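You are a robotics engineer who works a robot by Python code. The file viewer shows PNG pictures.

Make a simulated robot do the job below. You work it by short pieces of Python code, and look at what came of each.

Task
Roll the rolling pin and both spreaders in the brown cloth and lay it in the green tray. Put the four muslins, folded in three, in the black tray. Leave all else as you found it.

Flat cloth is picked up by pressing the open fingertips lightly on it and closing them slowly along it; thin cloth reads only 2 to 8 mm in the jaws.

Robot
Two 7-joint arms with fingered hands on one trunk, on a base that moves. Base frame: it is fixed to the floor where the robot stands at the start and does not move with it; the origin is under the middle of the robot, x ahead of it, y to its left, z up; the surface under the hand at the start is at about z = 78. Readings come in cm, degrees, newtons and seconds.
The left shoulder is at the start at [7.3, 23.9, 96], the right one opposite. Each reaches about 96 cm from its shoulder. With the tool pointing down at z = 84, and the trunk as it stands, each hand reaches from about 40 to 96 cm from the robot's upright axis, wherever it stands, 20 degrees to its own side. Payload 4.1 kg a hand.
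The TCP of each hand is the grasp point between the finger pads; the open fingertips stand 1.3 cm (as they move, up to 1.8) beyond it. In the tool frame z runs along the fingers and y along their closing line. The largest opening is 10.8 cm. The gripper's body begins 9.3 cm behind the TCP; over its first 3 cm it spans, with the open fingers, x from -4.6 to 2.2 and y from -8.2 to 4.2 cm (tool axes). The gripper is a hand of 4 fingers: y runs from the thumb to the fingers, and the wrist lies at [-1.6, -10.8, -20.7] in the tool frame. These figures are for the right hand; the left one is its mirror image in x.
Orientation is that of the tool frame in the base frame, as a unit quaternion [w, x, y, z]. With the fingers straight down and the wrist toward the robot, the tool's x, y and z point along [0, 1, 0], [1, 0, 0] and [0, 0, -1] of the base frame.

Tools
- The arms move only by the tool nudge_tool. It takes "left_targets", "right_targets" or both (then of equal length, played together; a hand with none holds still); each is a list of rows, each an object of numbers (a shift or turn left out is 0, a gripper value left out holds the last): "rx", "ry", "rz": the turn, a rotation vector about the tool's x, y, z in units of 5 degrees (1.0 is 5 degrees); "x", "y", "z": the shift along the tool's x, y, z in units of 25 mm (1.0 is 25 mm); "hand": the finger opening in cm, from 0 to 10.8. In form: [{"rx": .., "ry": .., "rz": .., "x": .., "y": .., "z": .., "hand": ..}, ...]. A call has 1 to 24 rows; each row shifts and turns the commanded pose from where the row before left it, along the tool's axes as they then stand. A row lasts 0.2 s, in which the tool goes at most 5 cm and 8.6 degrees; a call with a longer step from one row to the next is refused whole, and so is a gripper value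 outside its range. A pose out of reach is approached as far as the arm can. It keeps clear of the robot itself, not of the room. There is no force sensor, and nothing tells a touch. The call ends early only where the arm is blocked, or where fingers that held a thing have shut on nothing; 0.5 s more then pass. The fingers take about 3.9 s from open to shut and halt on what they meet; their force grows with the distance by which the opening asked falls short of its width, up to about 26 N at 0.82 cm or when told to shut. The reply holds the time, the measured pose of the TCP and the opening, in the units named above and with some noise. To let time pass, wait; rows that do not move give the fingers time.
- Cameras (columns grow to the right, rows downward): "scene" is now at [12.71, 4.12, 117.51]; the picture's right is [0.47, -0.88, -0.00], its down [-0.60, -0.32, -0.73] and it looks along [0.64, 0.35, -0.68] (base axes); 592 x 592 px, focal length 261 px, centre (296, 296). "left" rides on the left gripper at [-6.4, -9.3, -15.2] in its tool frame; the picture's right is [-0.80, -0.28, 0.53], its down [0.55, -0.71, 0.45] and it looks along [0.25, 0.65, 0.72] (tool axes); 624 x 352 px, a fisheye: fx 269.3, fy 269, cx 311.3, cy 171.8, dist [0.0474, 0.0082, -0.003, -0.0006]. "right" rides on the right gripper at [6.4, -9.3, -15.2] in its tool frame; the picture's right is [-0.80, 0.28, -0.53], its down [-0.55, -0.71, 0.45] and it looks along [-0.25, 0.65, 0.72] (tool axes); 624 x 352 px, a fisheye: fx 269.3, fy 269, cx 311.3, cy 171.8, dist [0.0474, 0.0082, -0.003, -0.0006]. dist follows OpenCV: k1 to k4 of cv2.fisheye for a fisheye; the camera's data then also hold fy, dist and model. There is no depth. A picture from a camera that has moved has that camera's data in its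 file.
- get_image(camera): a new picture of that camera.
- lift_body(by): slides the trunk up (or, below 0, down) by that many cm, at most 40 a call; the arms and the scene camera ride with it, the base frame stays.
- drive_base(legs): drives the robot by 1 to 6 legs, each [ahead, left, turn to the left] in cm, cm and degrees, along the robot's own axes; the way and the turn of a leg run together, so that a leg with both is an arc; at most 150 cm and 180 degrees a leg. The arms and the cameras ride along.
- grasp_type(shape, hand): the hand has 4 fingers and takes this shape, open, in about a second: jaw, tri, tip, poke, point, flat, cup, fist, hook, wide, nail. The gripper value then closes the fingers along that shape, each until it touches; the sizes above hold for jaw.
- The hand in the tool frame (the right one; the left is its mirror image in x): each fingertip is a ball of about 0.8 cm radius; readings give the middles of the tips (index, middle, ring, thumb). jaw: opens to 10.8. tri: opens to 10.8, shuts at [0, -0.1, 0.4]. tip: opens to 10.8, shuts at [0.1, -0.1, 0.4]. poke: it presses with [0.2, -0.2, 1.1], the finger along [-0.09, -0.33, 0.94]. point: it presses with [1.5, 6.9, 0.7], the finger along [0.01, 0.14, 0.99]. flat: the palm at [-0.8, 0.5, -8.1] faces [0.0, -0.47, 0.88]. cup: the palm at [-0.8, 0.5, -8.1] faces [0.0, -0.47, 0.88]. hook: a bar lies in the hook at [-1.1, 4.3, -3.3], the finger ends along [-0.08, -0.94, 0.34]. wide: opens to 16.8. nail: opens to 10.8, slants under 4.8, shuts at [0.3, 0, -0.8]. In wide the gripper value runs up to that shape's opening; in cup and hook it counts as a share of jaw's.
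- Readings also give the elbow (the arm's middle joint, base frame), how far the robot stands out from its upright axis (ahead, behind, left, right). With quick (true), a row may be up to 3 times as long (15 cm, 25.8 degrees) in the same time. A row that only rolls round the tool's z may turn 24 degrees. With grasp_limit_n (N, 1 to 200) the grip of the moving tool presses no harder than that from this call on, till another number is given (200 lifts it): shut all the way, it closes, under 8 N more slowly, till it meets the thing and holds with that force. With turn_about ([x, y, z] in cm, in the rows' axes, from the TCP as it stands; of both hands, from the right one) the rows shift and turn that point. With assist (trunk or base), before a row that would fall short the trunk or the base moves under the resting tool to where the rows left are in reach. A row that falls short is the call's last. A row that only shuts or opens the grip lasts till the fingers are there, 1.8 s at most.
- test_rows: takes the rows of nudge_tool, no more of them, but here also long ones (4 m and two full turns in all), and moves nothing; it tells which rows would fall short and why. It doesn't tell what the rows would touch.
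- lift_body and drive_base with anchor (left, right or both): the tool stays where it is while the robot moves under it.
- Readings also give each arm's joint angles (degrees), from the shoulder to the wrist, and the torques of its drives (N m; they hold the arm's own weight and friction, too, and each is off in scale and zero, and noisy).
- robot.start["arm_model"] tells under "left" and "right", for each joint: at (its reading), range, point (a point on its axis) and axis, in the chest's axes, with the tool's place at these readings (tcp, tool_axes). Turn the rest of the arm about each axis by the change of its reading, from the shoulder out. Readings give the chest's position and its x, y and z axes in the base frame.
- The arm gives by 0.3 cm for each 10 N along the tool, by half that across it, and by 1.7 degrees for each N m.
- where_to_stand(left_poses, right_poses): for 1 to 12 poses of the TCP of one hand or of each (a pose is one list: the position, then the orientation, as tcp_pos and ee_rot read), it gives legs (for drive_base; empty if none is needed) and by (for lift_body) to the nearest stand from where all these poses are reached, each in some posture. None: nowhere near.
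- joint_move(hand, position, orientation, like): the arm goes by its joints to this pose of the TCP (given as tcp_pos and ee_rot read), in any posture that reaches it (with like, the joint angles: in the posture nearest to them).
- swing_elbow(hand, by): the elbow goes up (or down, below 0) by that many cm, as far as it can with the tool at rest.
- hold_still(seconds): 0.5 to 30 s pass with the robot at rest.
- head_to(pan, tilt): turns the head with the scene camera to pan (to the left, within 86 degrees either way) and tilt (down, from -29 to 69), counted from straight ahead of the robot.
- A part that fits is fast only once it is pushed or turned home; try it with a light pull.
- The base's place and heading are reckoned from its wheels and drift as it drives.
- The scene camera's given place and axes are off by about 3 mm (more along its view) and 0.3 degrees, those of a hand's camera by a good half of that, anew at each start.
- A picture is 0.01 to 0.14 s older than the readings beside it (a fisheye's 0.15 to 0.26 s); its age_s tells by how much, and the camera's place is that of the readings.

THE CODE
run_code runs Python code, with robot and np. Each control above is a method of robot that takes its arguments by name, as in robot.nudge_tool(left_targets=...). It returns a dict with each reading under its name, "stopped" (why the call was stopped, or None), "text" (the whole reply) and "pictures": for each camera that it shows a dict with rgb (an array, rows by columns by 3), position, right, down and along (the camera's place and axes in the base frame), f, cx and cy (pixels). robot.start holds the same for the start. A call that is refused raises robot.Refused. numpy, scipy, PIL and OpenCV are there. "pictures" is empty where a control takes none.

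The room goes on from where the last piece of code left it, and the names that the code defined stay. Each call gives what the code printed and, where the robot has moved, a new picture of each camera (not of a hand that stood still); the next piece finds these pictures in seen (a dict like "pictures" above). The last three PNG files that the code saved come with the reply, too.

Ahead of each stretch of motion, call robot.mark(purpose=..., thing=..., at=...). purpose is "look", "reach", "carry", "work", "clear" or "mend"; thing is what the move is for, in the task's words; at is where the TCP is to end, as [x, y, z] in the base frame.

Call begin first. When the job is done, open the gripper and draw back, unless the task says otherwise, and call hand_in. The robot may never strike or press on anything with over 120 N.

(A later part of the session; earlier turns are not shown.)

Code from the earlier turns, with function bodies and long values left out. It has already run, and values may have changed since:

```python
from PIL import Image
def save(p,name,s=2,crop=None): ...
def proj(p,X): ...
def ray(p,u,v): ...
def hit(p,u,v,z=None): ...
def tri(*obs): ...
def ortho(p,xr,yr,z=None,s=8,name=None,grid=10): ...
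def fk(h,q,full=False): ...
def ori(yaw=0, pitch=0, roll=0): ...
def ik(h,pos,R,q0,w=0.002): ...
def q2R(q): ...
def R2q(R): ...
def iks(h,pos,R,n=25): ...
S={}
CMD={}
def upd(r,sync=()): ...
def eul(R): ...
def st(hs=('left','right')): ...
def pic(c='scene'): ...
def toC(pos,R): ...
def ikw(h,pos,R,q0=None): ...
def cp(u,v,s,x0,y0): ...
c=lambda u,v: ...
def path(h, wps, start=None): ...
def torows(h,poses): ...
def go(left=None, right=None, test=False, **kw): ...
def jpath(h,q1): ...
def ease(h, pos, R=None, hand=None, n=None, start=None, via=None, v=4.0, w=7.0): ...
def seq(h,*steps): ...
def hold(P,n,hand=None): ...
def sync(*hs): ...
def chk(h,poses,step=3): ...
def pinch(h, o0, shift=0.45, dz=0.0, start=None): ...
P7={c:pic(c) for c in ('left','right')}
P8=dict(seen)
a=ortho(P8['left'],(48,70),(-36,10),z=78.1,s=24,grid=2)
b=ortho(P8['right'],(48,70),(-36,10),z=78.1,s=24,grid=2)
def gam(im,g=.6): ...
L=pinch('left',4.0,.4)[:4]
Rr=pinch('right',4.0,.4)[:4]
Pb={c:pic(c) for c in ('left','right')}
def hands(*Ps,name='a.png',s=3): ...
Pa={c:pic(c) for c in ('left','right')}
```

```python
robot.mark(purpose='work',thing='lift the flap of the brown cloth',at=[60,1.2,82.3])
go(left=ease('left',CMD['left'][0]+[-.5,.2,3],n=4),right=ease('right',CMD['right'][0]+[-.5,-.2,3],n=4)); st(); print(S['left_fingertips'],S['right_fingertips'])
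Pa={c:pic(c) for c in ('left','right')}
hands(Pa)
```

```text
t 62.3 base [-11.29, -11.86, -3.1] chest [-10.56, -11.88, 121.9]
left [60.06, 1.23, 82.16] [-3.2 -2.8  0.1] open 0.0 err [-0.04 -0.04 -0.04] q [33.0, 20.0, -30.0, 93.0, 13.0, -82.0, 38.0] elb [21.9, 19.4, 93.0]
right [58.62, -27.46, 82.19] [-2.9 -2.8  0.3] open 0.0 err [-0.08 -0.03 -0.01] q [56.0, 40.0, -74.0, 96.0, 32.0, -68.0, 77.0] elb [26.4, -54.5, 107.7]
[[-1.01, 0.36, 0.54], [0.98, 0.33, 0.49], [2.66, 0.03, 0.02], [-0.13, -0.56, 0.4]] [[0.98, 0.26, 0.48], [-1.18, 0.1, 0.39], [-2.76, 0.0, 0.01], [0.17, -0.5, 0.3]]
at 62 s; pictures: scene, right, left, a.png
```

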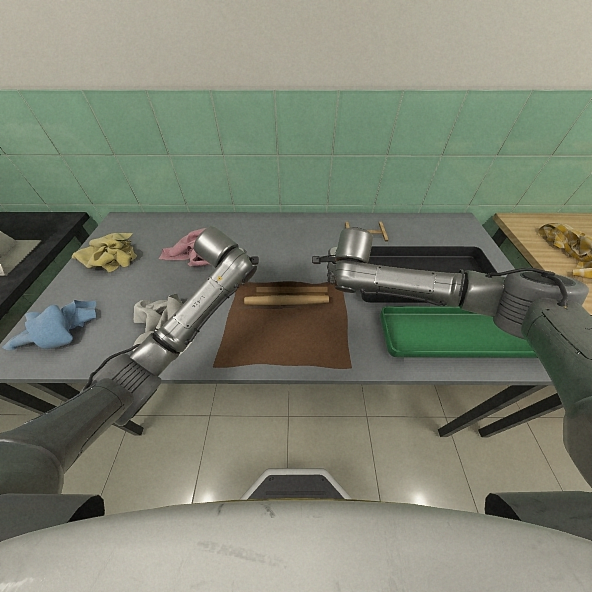

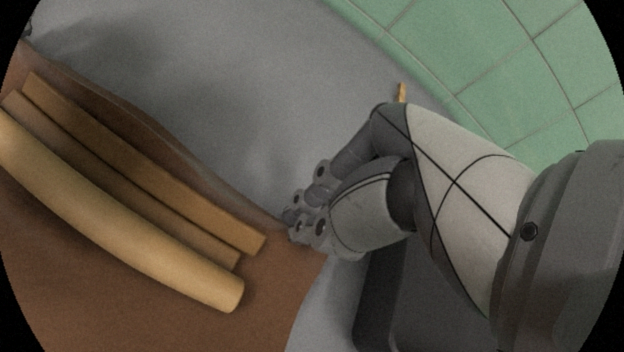

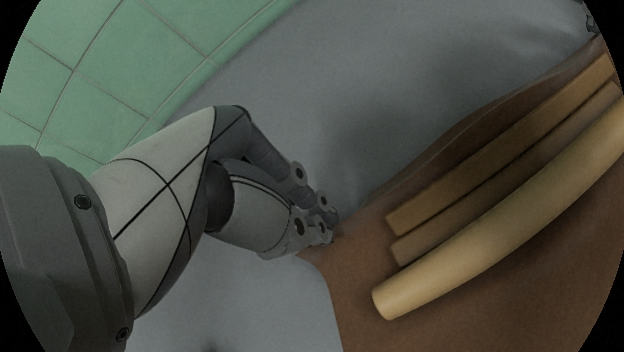

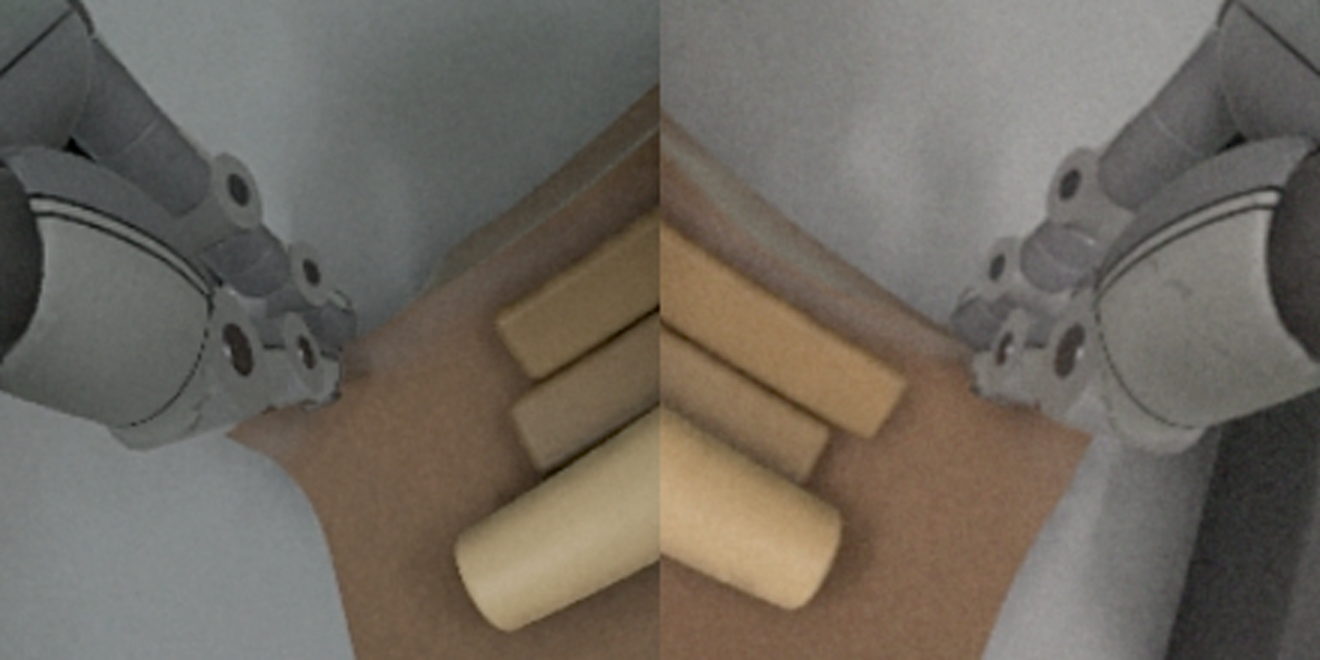

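```python
go(left=ease('left',(55.6,1.4,85.2),via=[(59,1.3,84.5)],n=7),right=ease('right',(54.6,-27.4,85.0),via=[(57.8,-27.4,84.3)],n=7)); st(); print(S['left_fingertips'],S['right_fingertips'])
def zs(name='a.png',p=None,box=(190,250,390,390),s=6): save(gam((p or pic())['rgb'],.75),name,s,box)
zs()
```

```text
t 64.2 base [-11.29, -11.86, -3.1] chest [-10.59, -11.88, 121.92]
left [55.52, 1.31, 85.15] [-3.2 -3.2  0.1] open 0.0 err [-0.08 -0.09 -0.05] q [30.0, 21.0, -29.0, 104.0, 13.0, -91.0, 40.0] elb [20.2, 20.7, 92.1]
right [54.56, -27.51, 84.94] [-2.9 -2.8  0.2] open 0.0 err [-0.04 -0.11 -0.06] q [55.0, 44.0, -72.0, 107.0, 31.0, -74.0, 80.0] elb [25.2, -56.9, 108.4]
[[-1.01, 0.36, 0.54], [0.98, 0.33, 0.49], [2.66, 0.03, 0.02], [-0.13, -0.56, 0.4]] [[0.98, 0.26, 0.48], [-1.18, 0.1, 0.39], [-2.76, 0.0, 0.01], [0.17, -0.5, 0.3]]
at 64 s; pictures: scene, right, left, a.png
```

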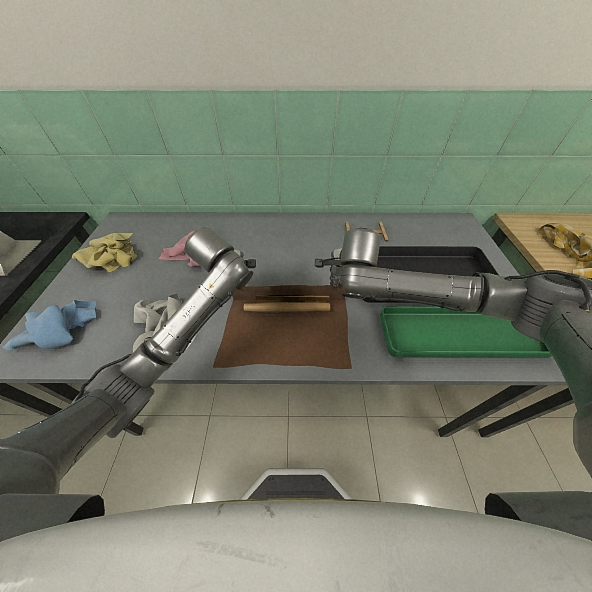

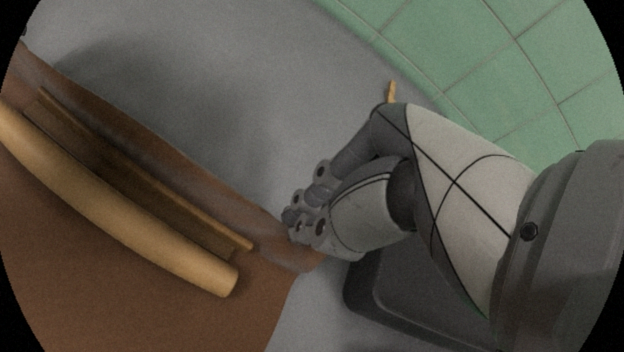

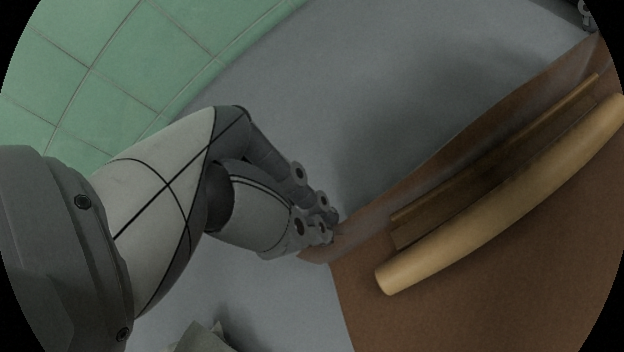

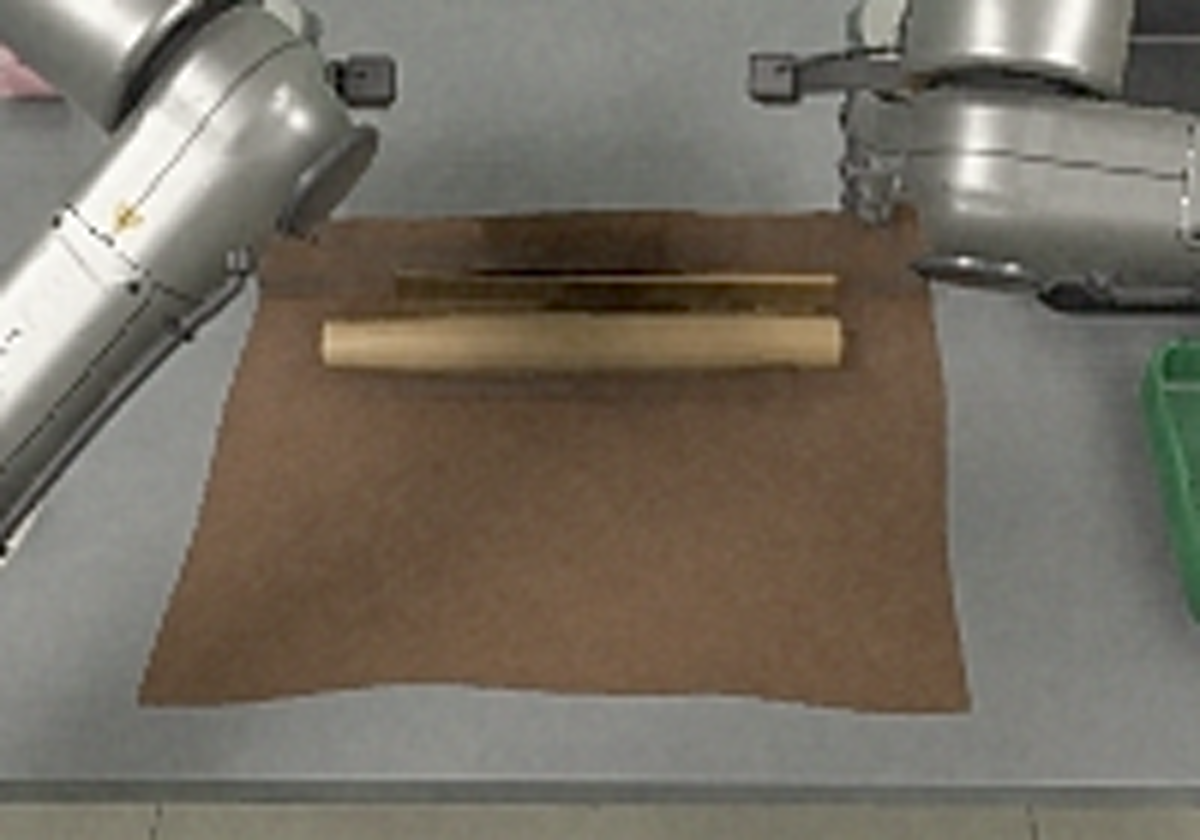

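```python
Pa={c:pic(c) for c in ('scene','left','right')}
sc=lambda u,v:cp(u,v,6,190,250)
print('pin L',tri((Pa['scene'],*sc(324,342)),(Pa['left'],383,284)))
print('pin R',tri((Pa['scene'],*sc(842,342)),(Pa['right'],232,284)))
print('stick top R',tri((Pa['scene'],*sc(836,279)),(Pa['right'],251,247)))
print('stick top L',tri((Pa['scene'],*sc(396,279)),(Pa['left'],392,218)))
print(hit(Pa['scene'],*sc(140,705)),hit(Pa['scene'],*sc(970,712)))
save(gam(Pa['left']['rgb']),'a.png',4,(260,130,560,340))
save(gam(Pa['right']['rgb']),'b.png',4,(64,130,364,340))
```

```text
pin L (array([50.86,  0.67, 79.58]), [0.24, 0.24])
pin R (array([ 49.74, -25.36,  79.39]), [0.08, 0.08])
stick top R (array([ 52.74, -25.31,  80.79]), [0.07, 0.07])
stick top L (array([55.3 , -2.67, 79.12]), [0.23, 0.23])
[32.50879233  7.74087009 78.        ] [ 30.33904139 -28.41984484  78.        ]
at 65 s; pictures: a.png, b.png
```

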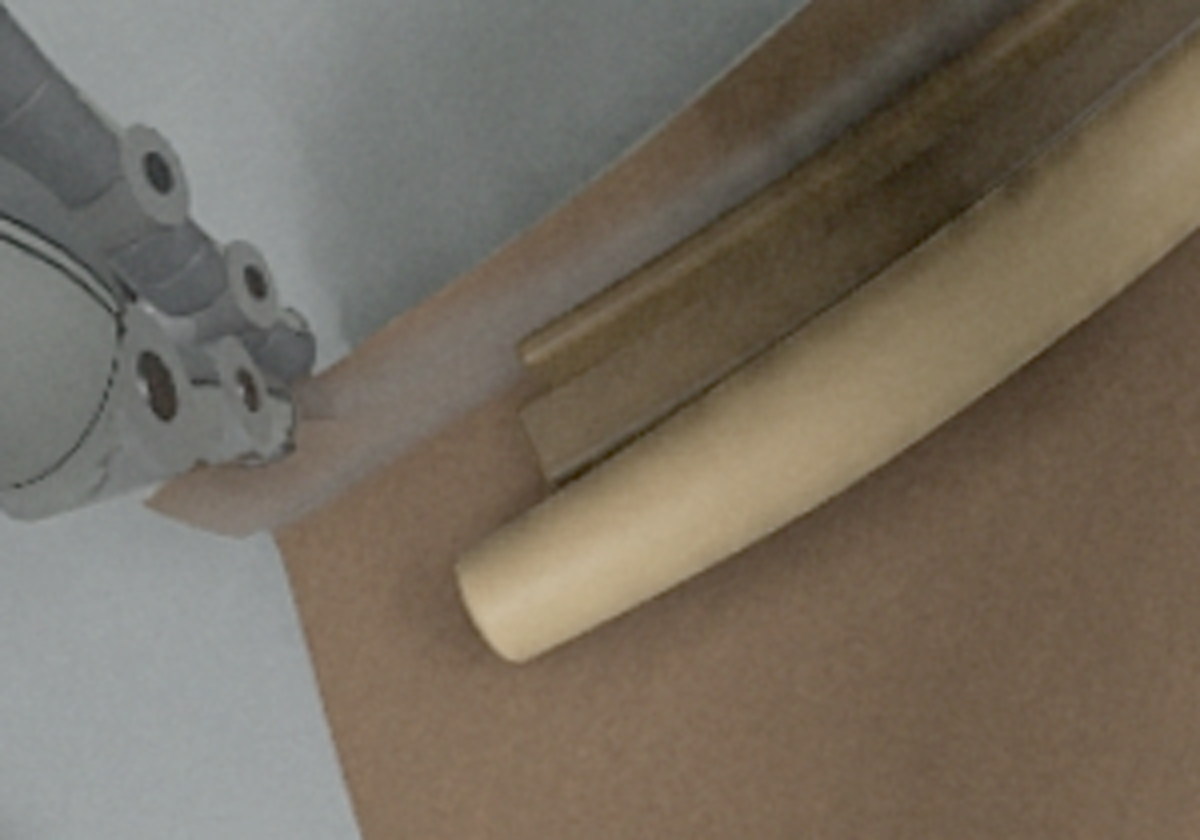

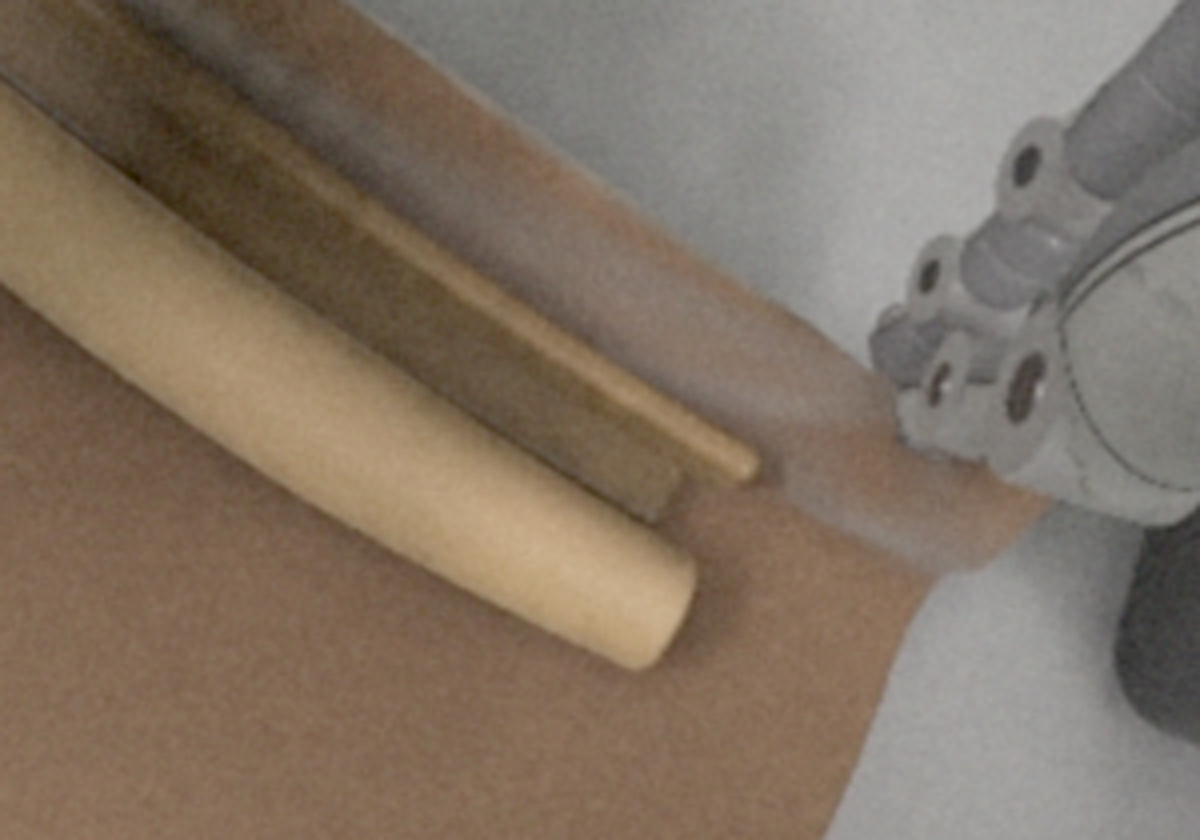

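```python
robot.mark(purpose='work',thing='wrap the flap over the rolling pin',at=[48.2,1.4,83])
go(left=ease('left',(48.0,1.7,83.0),via=[(51.2,1.5,86)],n=9),right=ease('right',(46.9,-27.1,83.0),via=[(50.1,-27.3,85.8)],n=9)); st()
zs()
```

```text
t 67.3 base [-11.29, -11.86, -3.1] chest [-10.66, -11.88, 121.91]
left [47.9, 1.64, 82.97] [-3.2 -3.2  0.1] open 0.0 err [-0.1  -0.06 -0.03] q [20.0, 21.0, -32.0, 116.0, 8.0, -94.0, 42.0] elb [14.2, 22.2, 88.9]
right [46.82, -27.21, 83.02] [-2.9 -2.8  0.2] open 0.0 err [-0.08 -0.11  0.02] q [49.0, 46.0, -74.0, 119.0, 24.0, -80.0, 87.0] elb [22.1, -59.1, 106.1]
at 67 s; pictures: scene, right, left, a.png
```

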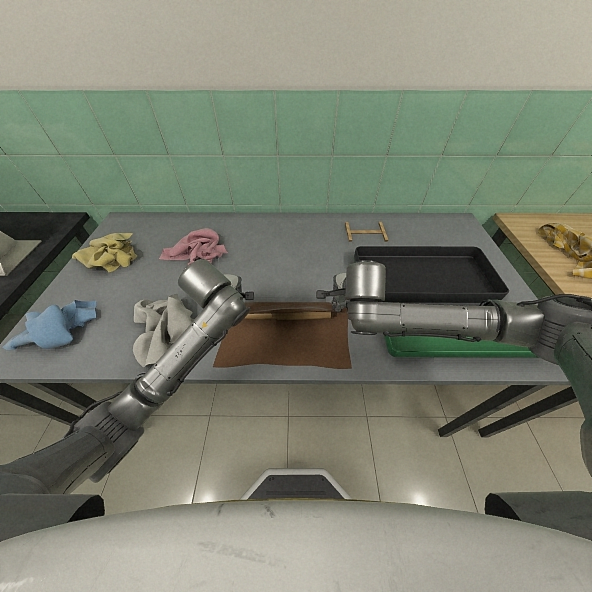

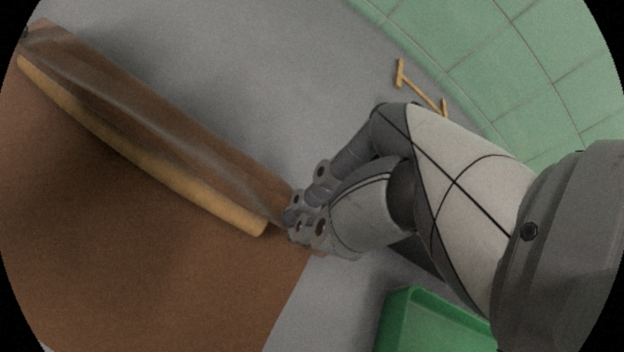

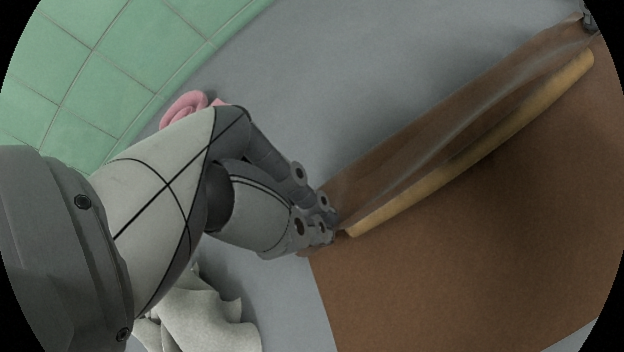

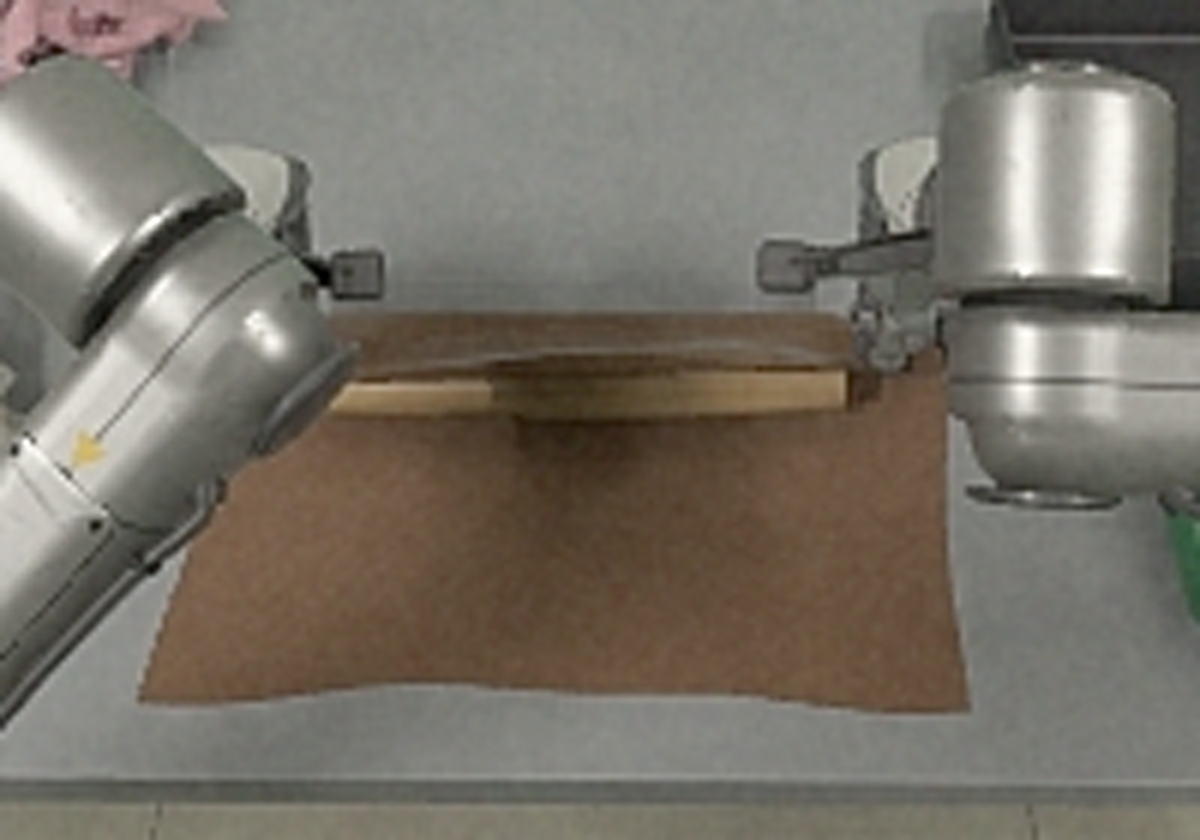

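```python
Pa={c:pic(c) for c in ('scene','left','right')}
print('pin R',tri((Pa['scene'],*sc(848,388)),(Pa['right'],264,229),(Pa['left'],592,55)))
print('pin L',tri((Pa['left'],349,233),(Pa['right'],18,57)))
save(gam(Pa['left']['rgb']),'a.png',3.6,(280,0,624,290))
save(gam(Pa['right']['rgb']),'b.png',3.6,(0,0,344,290))
```

```text
pin R (array([ 46.28, -25.11,  80.22]), [0.06, 0.05, 0.01])
pin L (array([47.33,  0.57, 80.11]), [0.07, 0.07])
at 67 s; pictures: a.png, b.png
```

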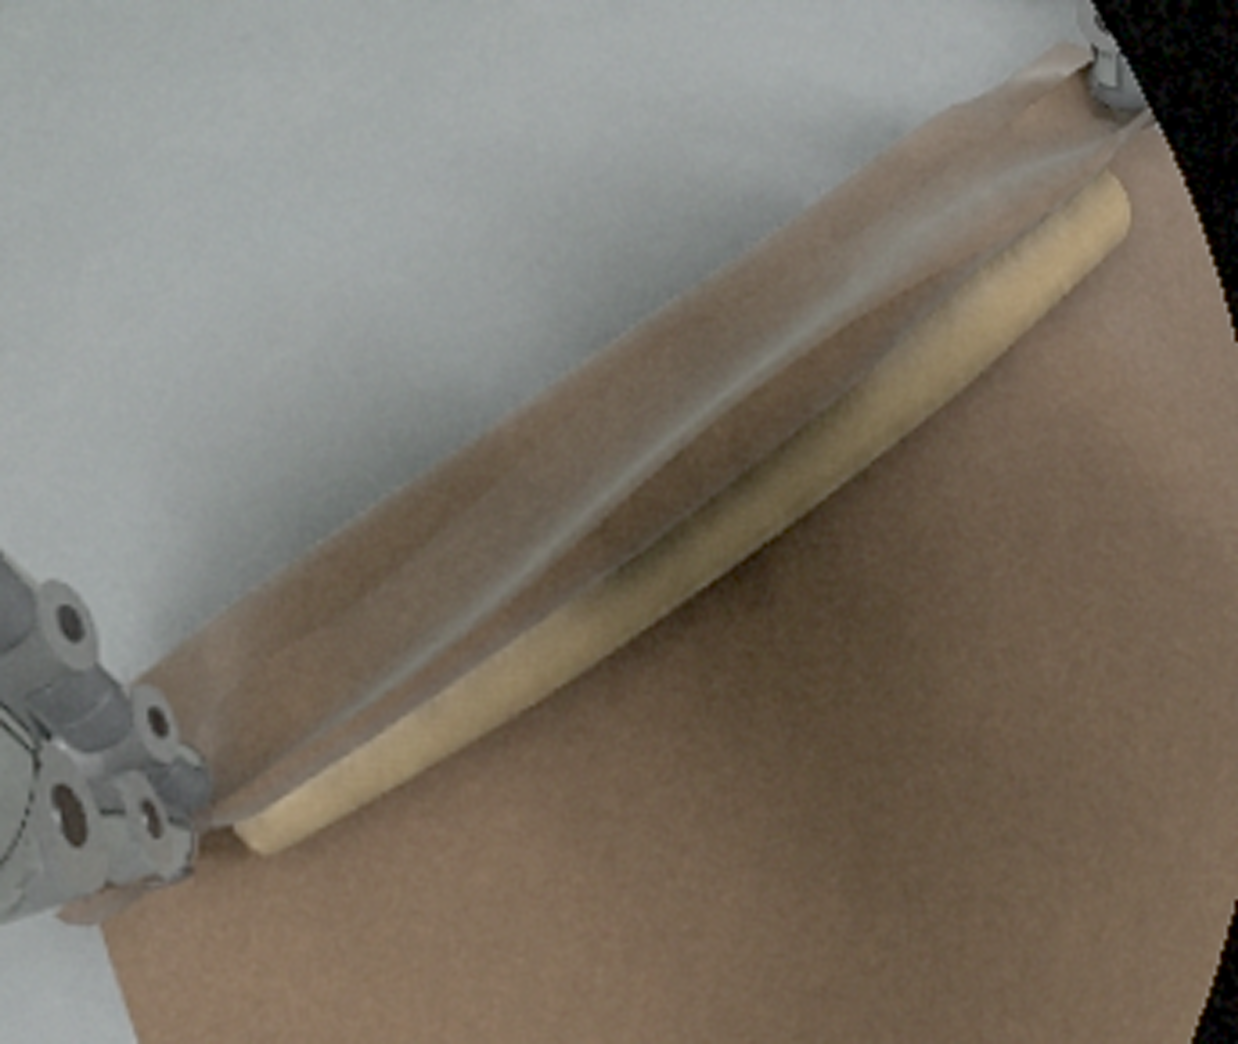

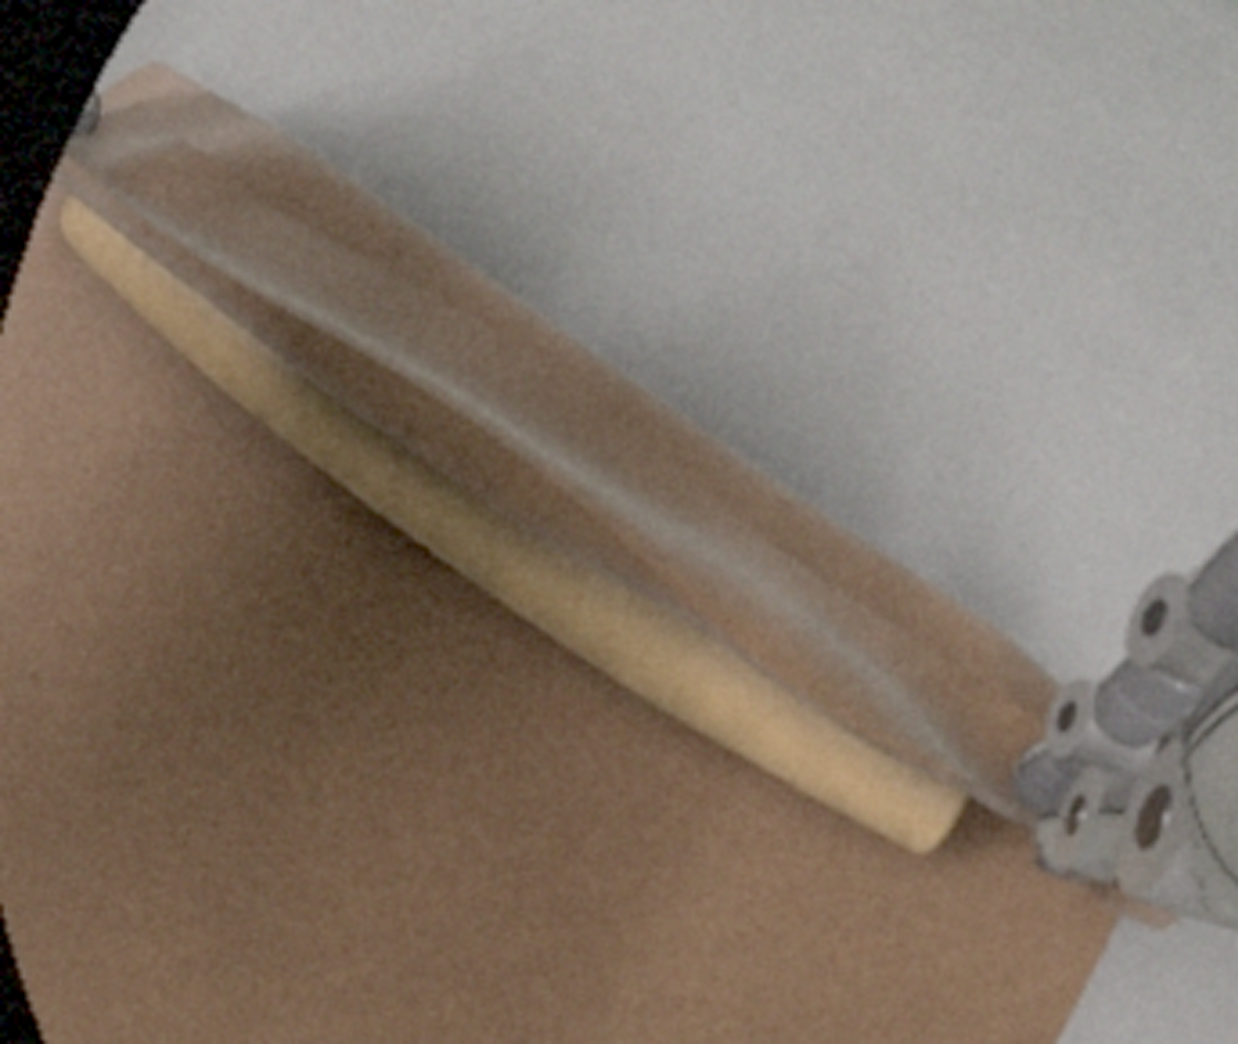

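```python
print(hit(Pa['scene'],*sc(600,312),80.3))
L=ease('left',(41.6,1.6,82.3),ori(-3,15),n=8); Rr=ease('right',(40.5,-26.0,82.3),ori(-3,15),n=8)
chk('left',L,4); chk('right',Rr,4)
robot.mark(purpose='work',thing='wrap the flap round the rolling pin',at=[41.6,1.6,82.3])
go(left=L,right=Rr); st()
Pa={c:pic(c) for c in ('scene','left','right')}
zs()
save(gam(Pa['left']['rgb']),'b.png',3.2,(250,0,624,320))
save(gam(Pa['right']['rgb']),'c.png',3.2,(0,0,374,320))
```

```text
[ 51.55017929 -13.09547188  80.3       ]
left [45.  2. 83.] [12.0, 22.0, -36.0, 122.0, -4.0, -86.0, 44.0] 0.0 [ 9. 24. 87.]
left [42.  2. 82.] [3.0, 23.0, -39.0, 126.0, -17.0, -76.0, 47.0] 0.0 [ 3. 25. 86.]
right [ 44. -27.  83.] [44.0, 46.0, -78.0, 123.0, 7.0, -83.0, 92.0] 0.0 [ 20. -60. 103.]
right [ 40. -26.  82.] [39.0, 45.0, -83.0, 126.0, -10.0, -87.0, 96.0] 0.0 [ 17. -60. 101.]
t 69.4 base [-11.29, -11.86, -3.1] chest [-10.78, -11.87, 121.96]
left [41.49, 1.57, 82.29] [-3.2 15.  -0.1] open 0.0 err [-0.11 -0.03 -0.01] q [3.0, 24.0, -40.0, 126.0, -17.0, -76.0, 48.0] elb [2.7, 24.9, 86.29]
right [40.41, -26.1, 82.29] [-2.9 15.2 -0.2] open 0.0 err [-0.09 -0.1  -0.01] q [38.0, 45.0, -83.0, 126.0, -10.0, -87.0, 96.0] elb [17.1, -59.7, 100.8]
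at 69 s; pictures: scene, right, left, a.png, b.png, c.png
```

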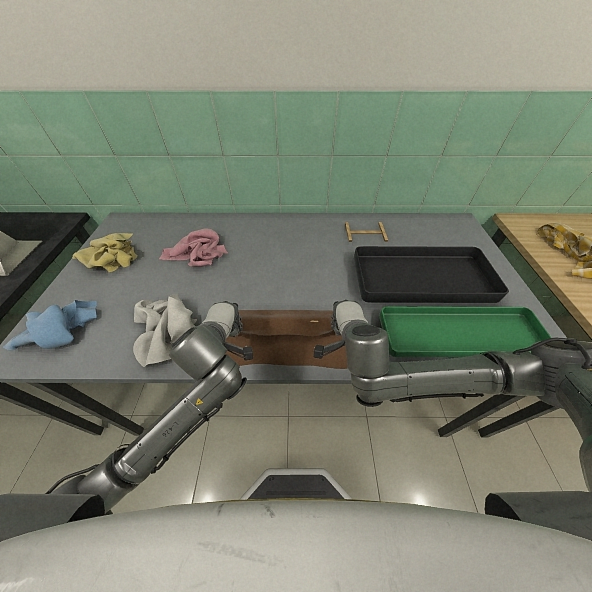

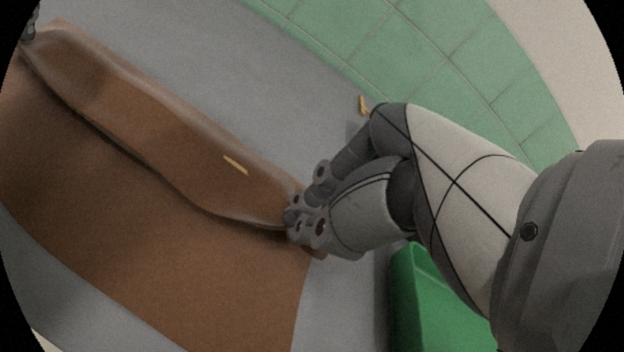

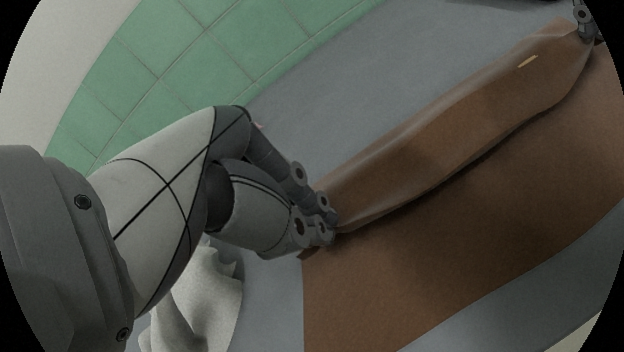

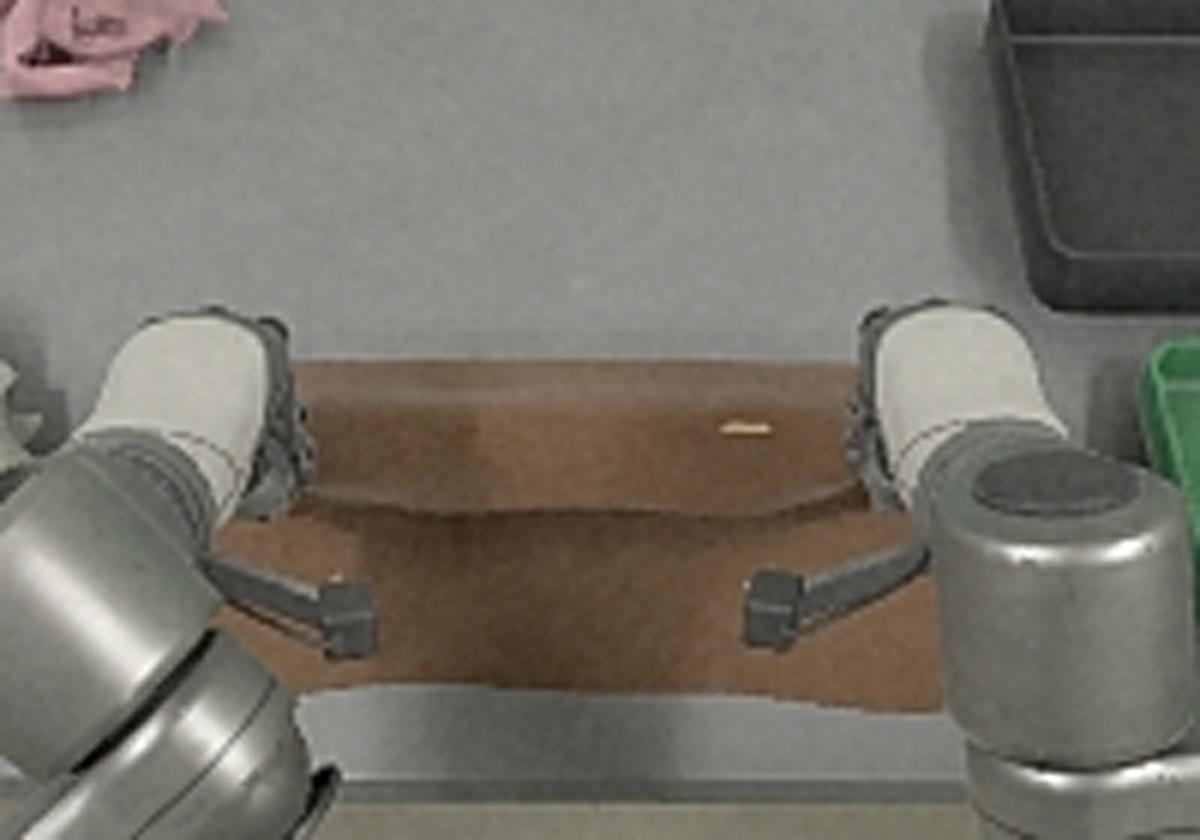

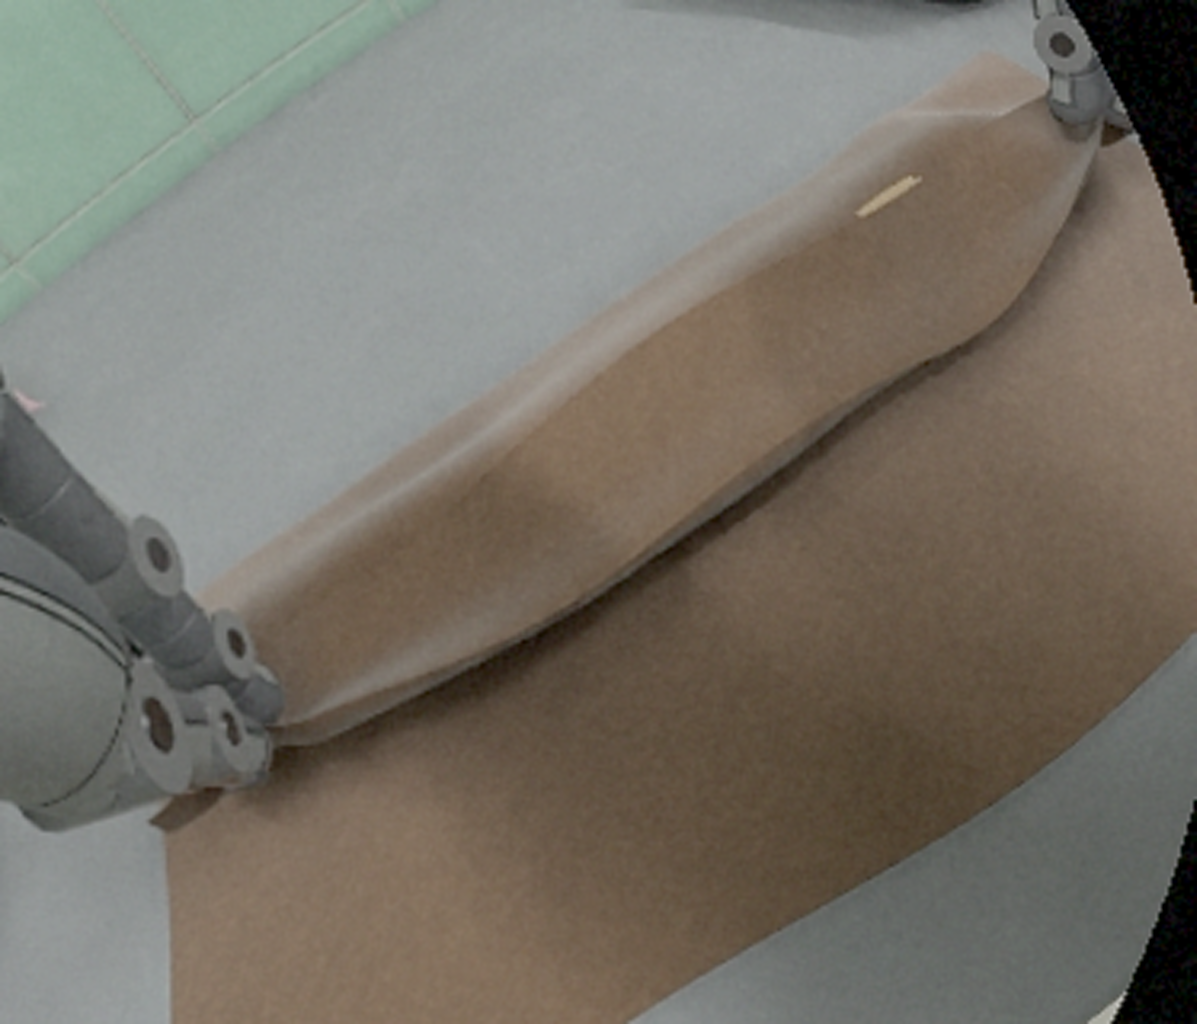

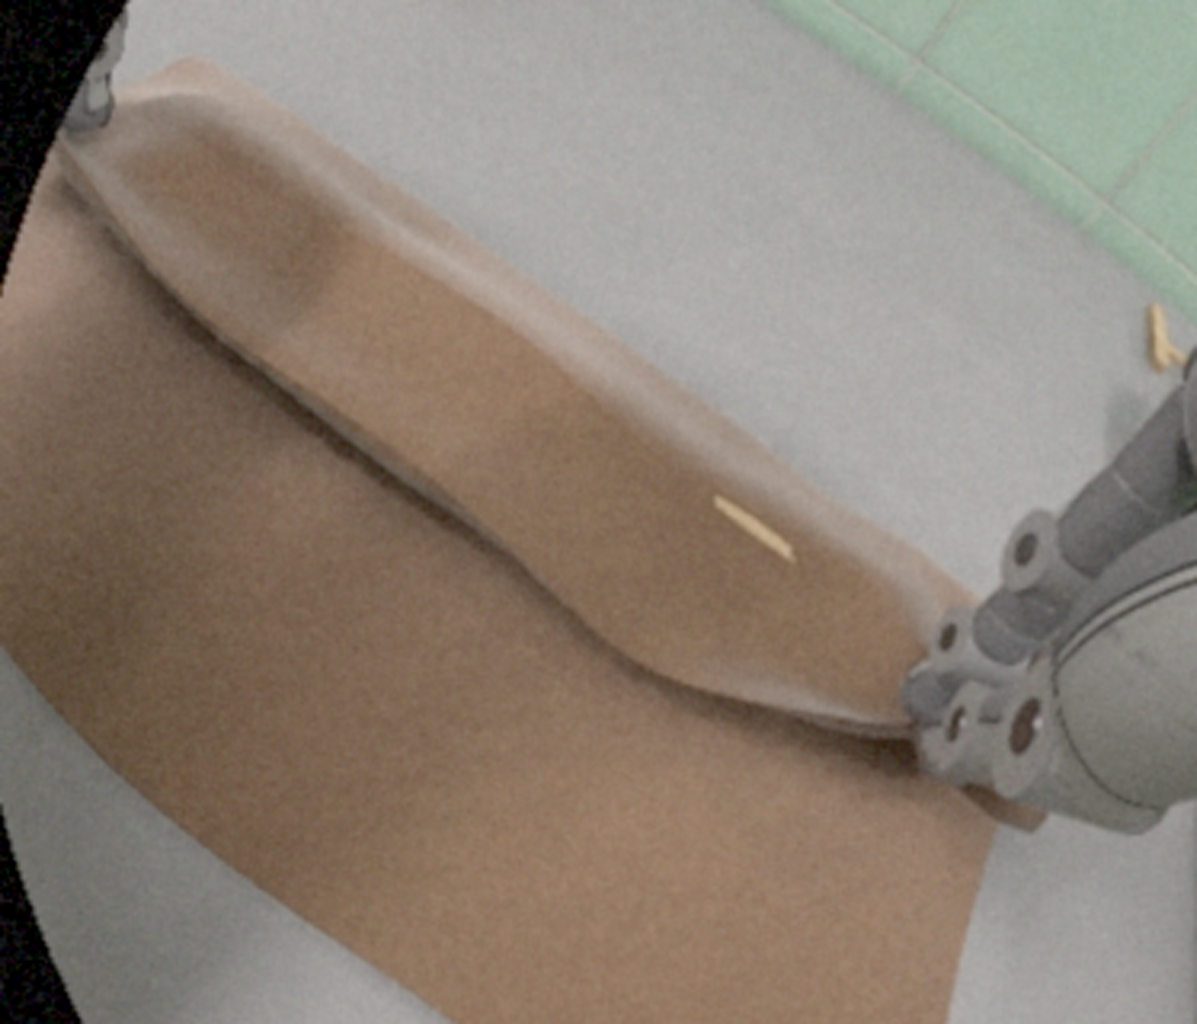

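```python
print('spot',tri((Pa['scene'],*sc(746,428)),(Pa['left'],*cp(889,196,3.2,250,0)),(Pa['right'],*cp(754,528,3.2,0,0))))
for z in (79,80,81): print(z,hit(Pa['scene'],*sc(600,360),z).round(1),hit(Pa['scene'],*sc(600,390),z).round(1),hit(Pa['scene'],*sc(600,512),z).round(1))
def rpl(p,u,v,y):
    d=ray(p,u,v); return p['position']+d*(y-p['position'][1])/d[1]
for nm,p,pts in (('L',Pa['left'],[cp(620,300,3.2,250,0),cp(640,565,3.2,250,0)]),('R',Pa['right'],[cp(600,330,3.2,0,0),cp(520,570,3.2,0,0)])):
    for u,v in pts: print(nm,[hit(p,u,v,z).round(1).tolist() for z in (79,80,81)])
```

```text
spot (array([ 43.62, -19.8 ,  81.08]), [0.08, 0.17, 0.13])
79 [ 49.5 -13.   79. ] [ 47.6 -12.9  79. ] [ 40.6 -12.7  79. ]
80 [ 48.7 -13.   80. ] [ 46.9 -12.9  80. ] [ 40.  -12.7  80. ]
81 [ 48. -13.  81.] [ 46.2 -12.9  81. ] [ 39.4 -12.7  81. ]
L [[50.2, -14.1, 79.0], [48.8, -13.5, 80.0], [47.4, -12.8, 81.0]]
L [[41.3, -8.2, 79.0], [40.5, -7.9, 80.0], [39.7, -7.7, 81.0]]
R [[49.8, -12.9, 79.0], [48.4, -13.2, 80.0], [46.9, -13.6, 81.0]]
R [[40.4, -15.8, 79.0], [39.6, -16.0, 80.0], [38.8, -16.2, 81.0]]
at 69 s; pictures: none, as the robot has not moved
```

```python
robot.mark(purpose='work',thing='tuck the brown cloth round the rolling pin',at=[45.5,1.1,79.9])
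L=seq('left',dict(pos=(42.0,1.3,79.9),R=ori(-3,22),via=[(41.2,1.4,80.3)],n=4),dict(pos=(45.3,1.1,79.9),n=5))
Rr=seq('right',dict(pos=(40.9,-25.7,79.9),R=ori(-3,22),via=[(40.1,-25.8,80.3)],n=4),dict(pos=(44.0,-25.9,79.9),n=5))
go(left=L,right=Rr); st()
def look3():
    global Pa
    Pa={c:pic(c) for c in ('scene','left','right')}
    zs(p=Pa['scene'])
    save(gam(Pa['left']['rgb']),'b.png',3.2,(250,0,624,320))
    save(gam(Pa['right']['rgb']),'c.png',3.2,(0,0,374,320))
look3()
```

```text
t 72.4 base [-11.29, -11.86, -3.1] chest [-10.78, -11.87, 121.94]
left [45.21, 1.03, 79.84] [-3.2 22.1  0. ] open 0.0 err [-0.09 -0.07 -0.06] q [3.0, 23.0, -40.0, 116.0, -25.0, -63.0, 53.0] elb [2.4, 24.3, 86.0]
right [43.88, -25.96, 79.94] [-2.9 22.2 -0.2] open 0.0 err [-0.12 -0.06  0.04] q [38.0, 43.0, -85.0, 117.0, -20.0, -81.0, 100.0] elb [17.2, -58.8, 99.8]
at 72 s; pictures: scene, right, left, a.png, b.png, c.png
```

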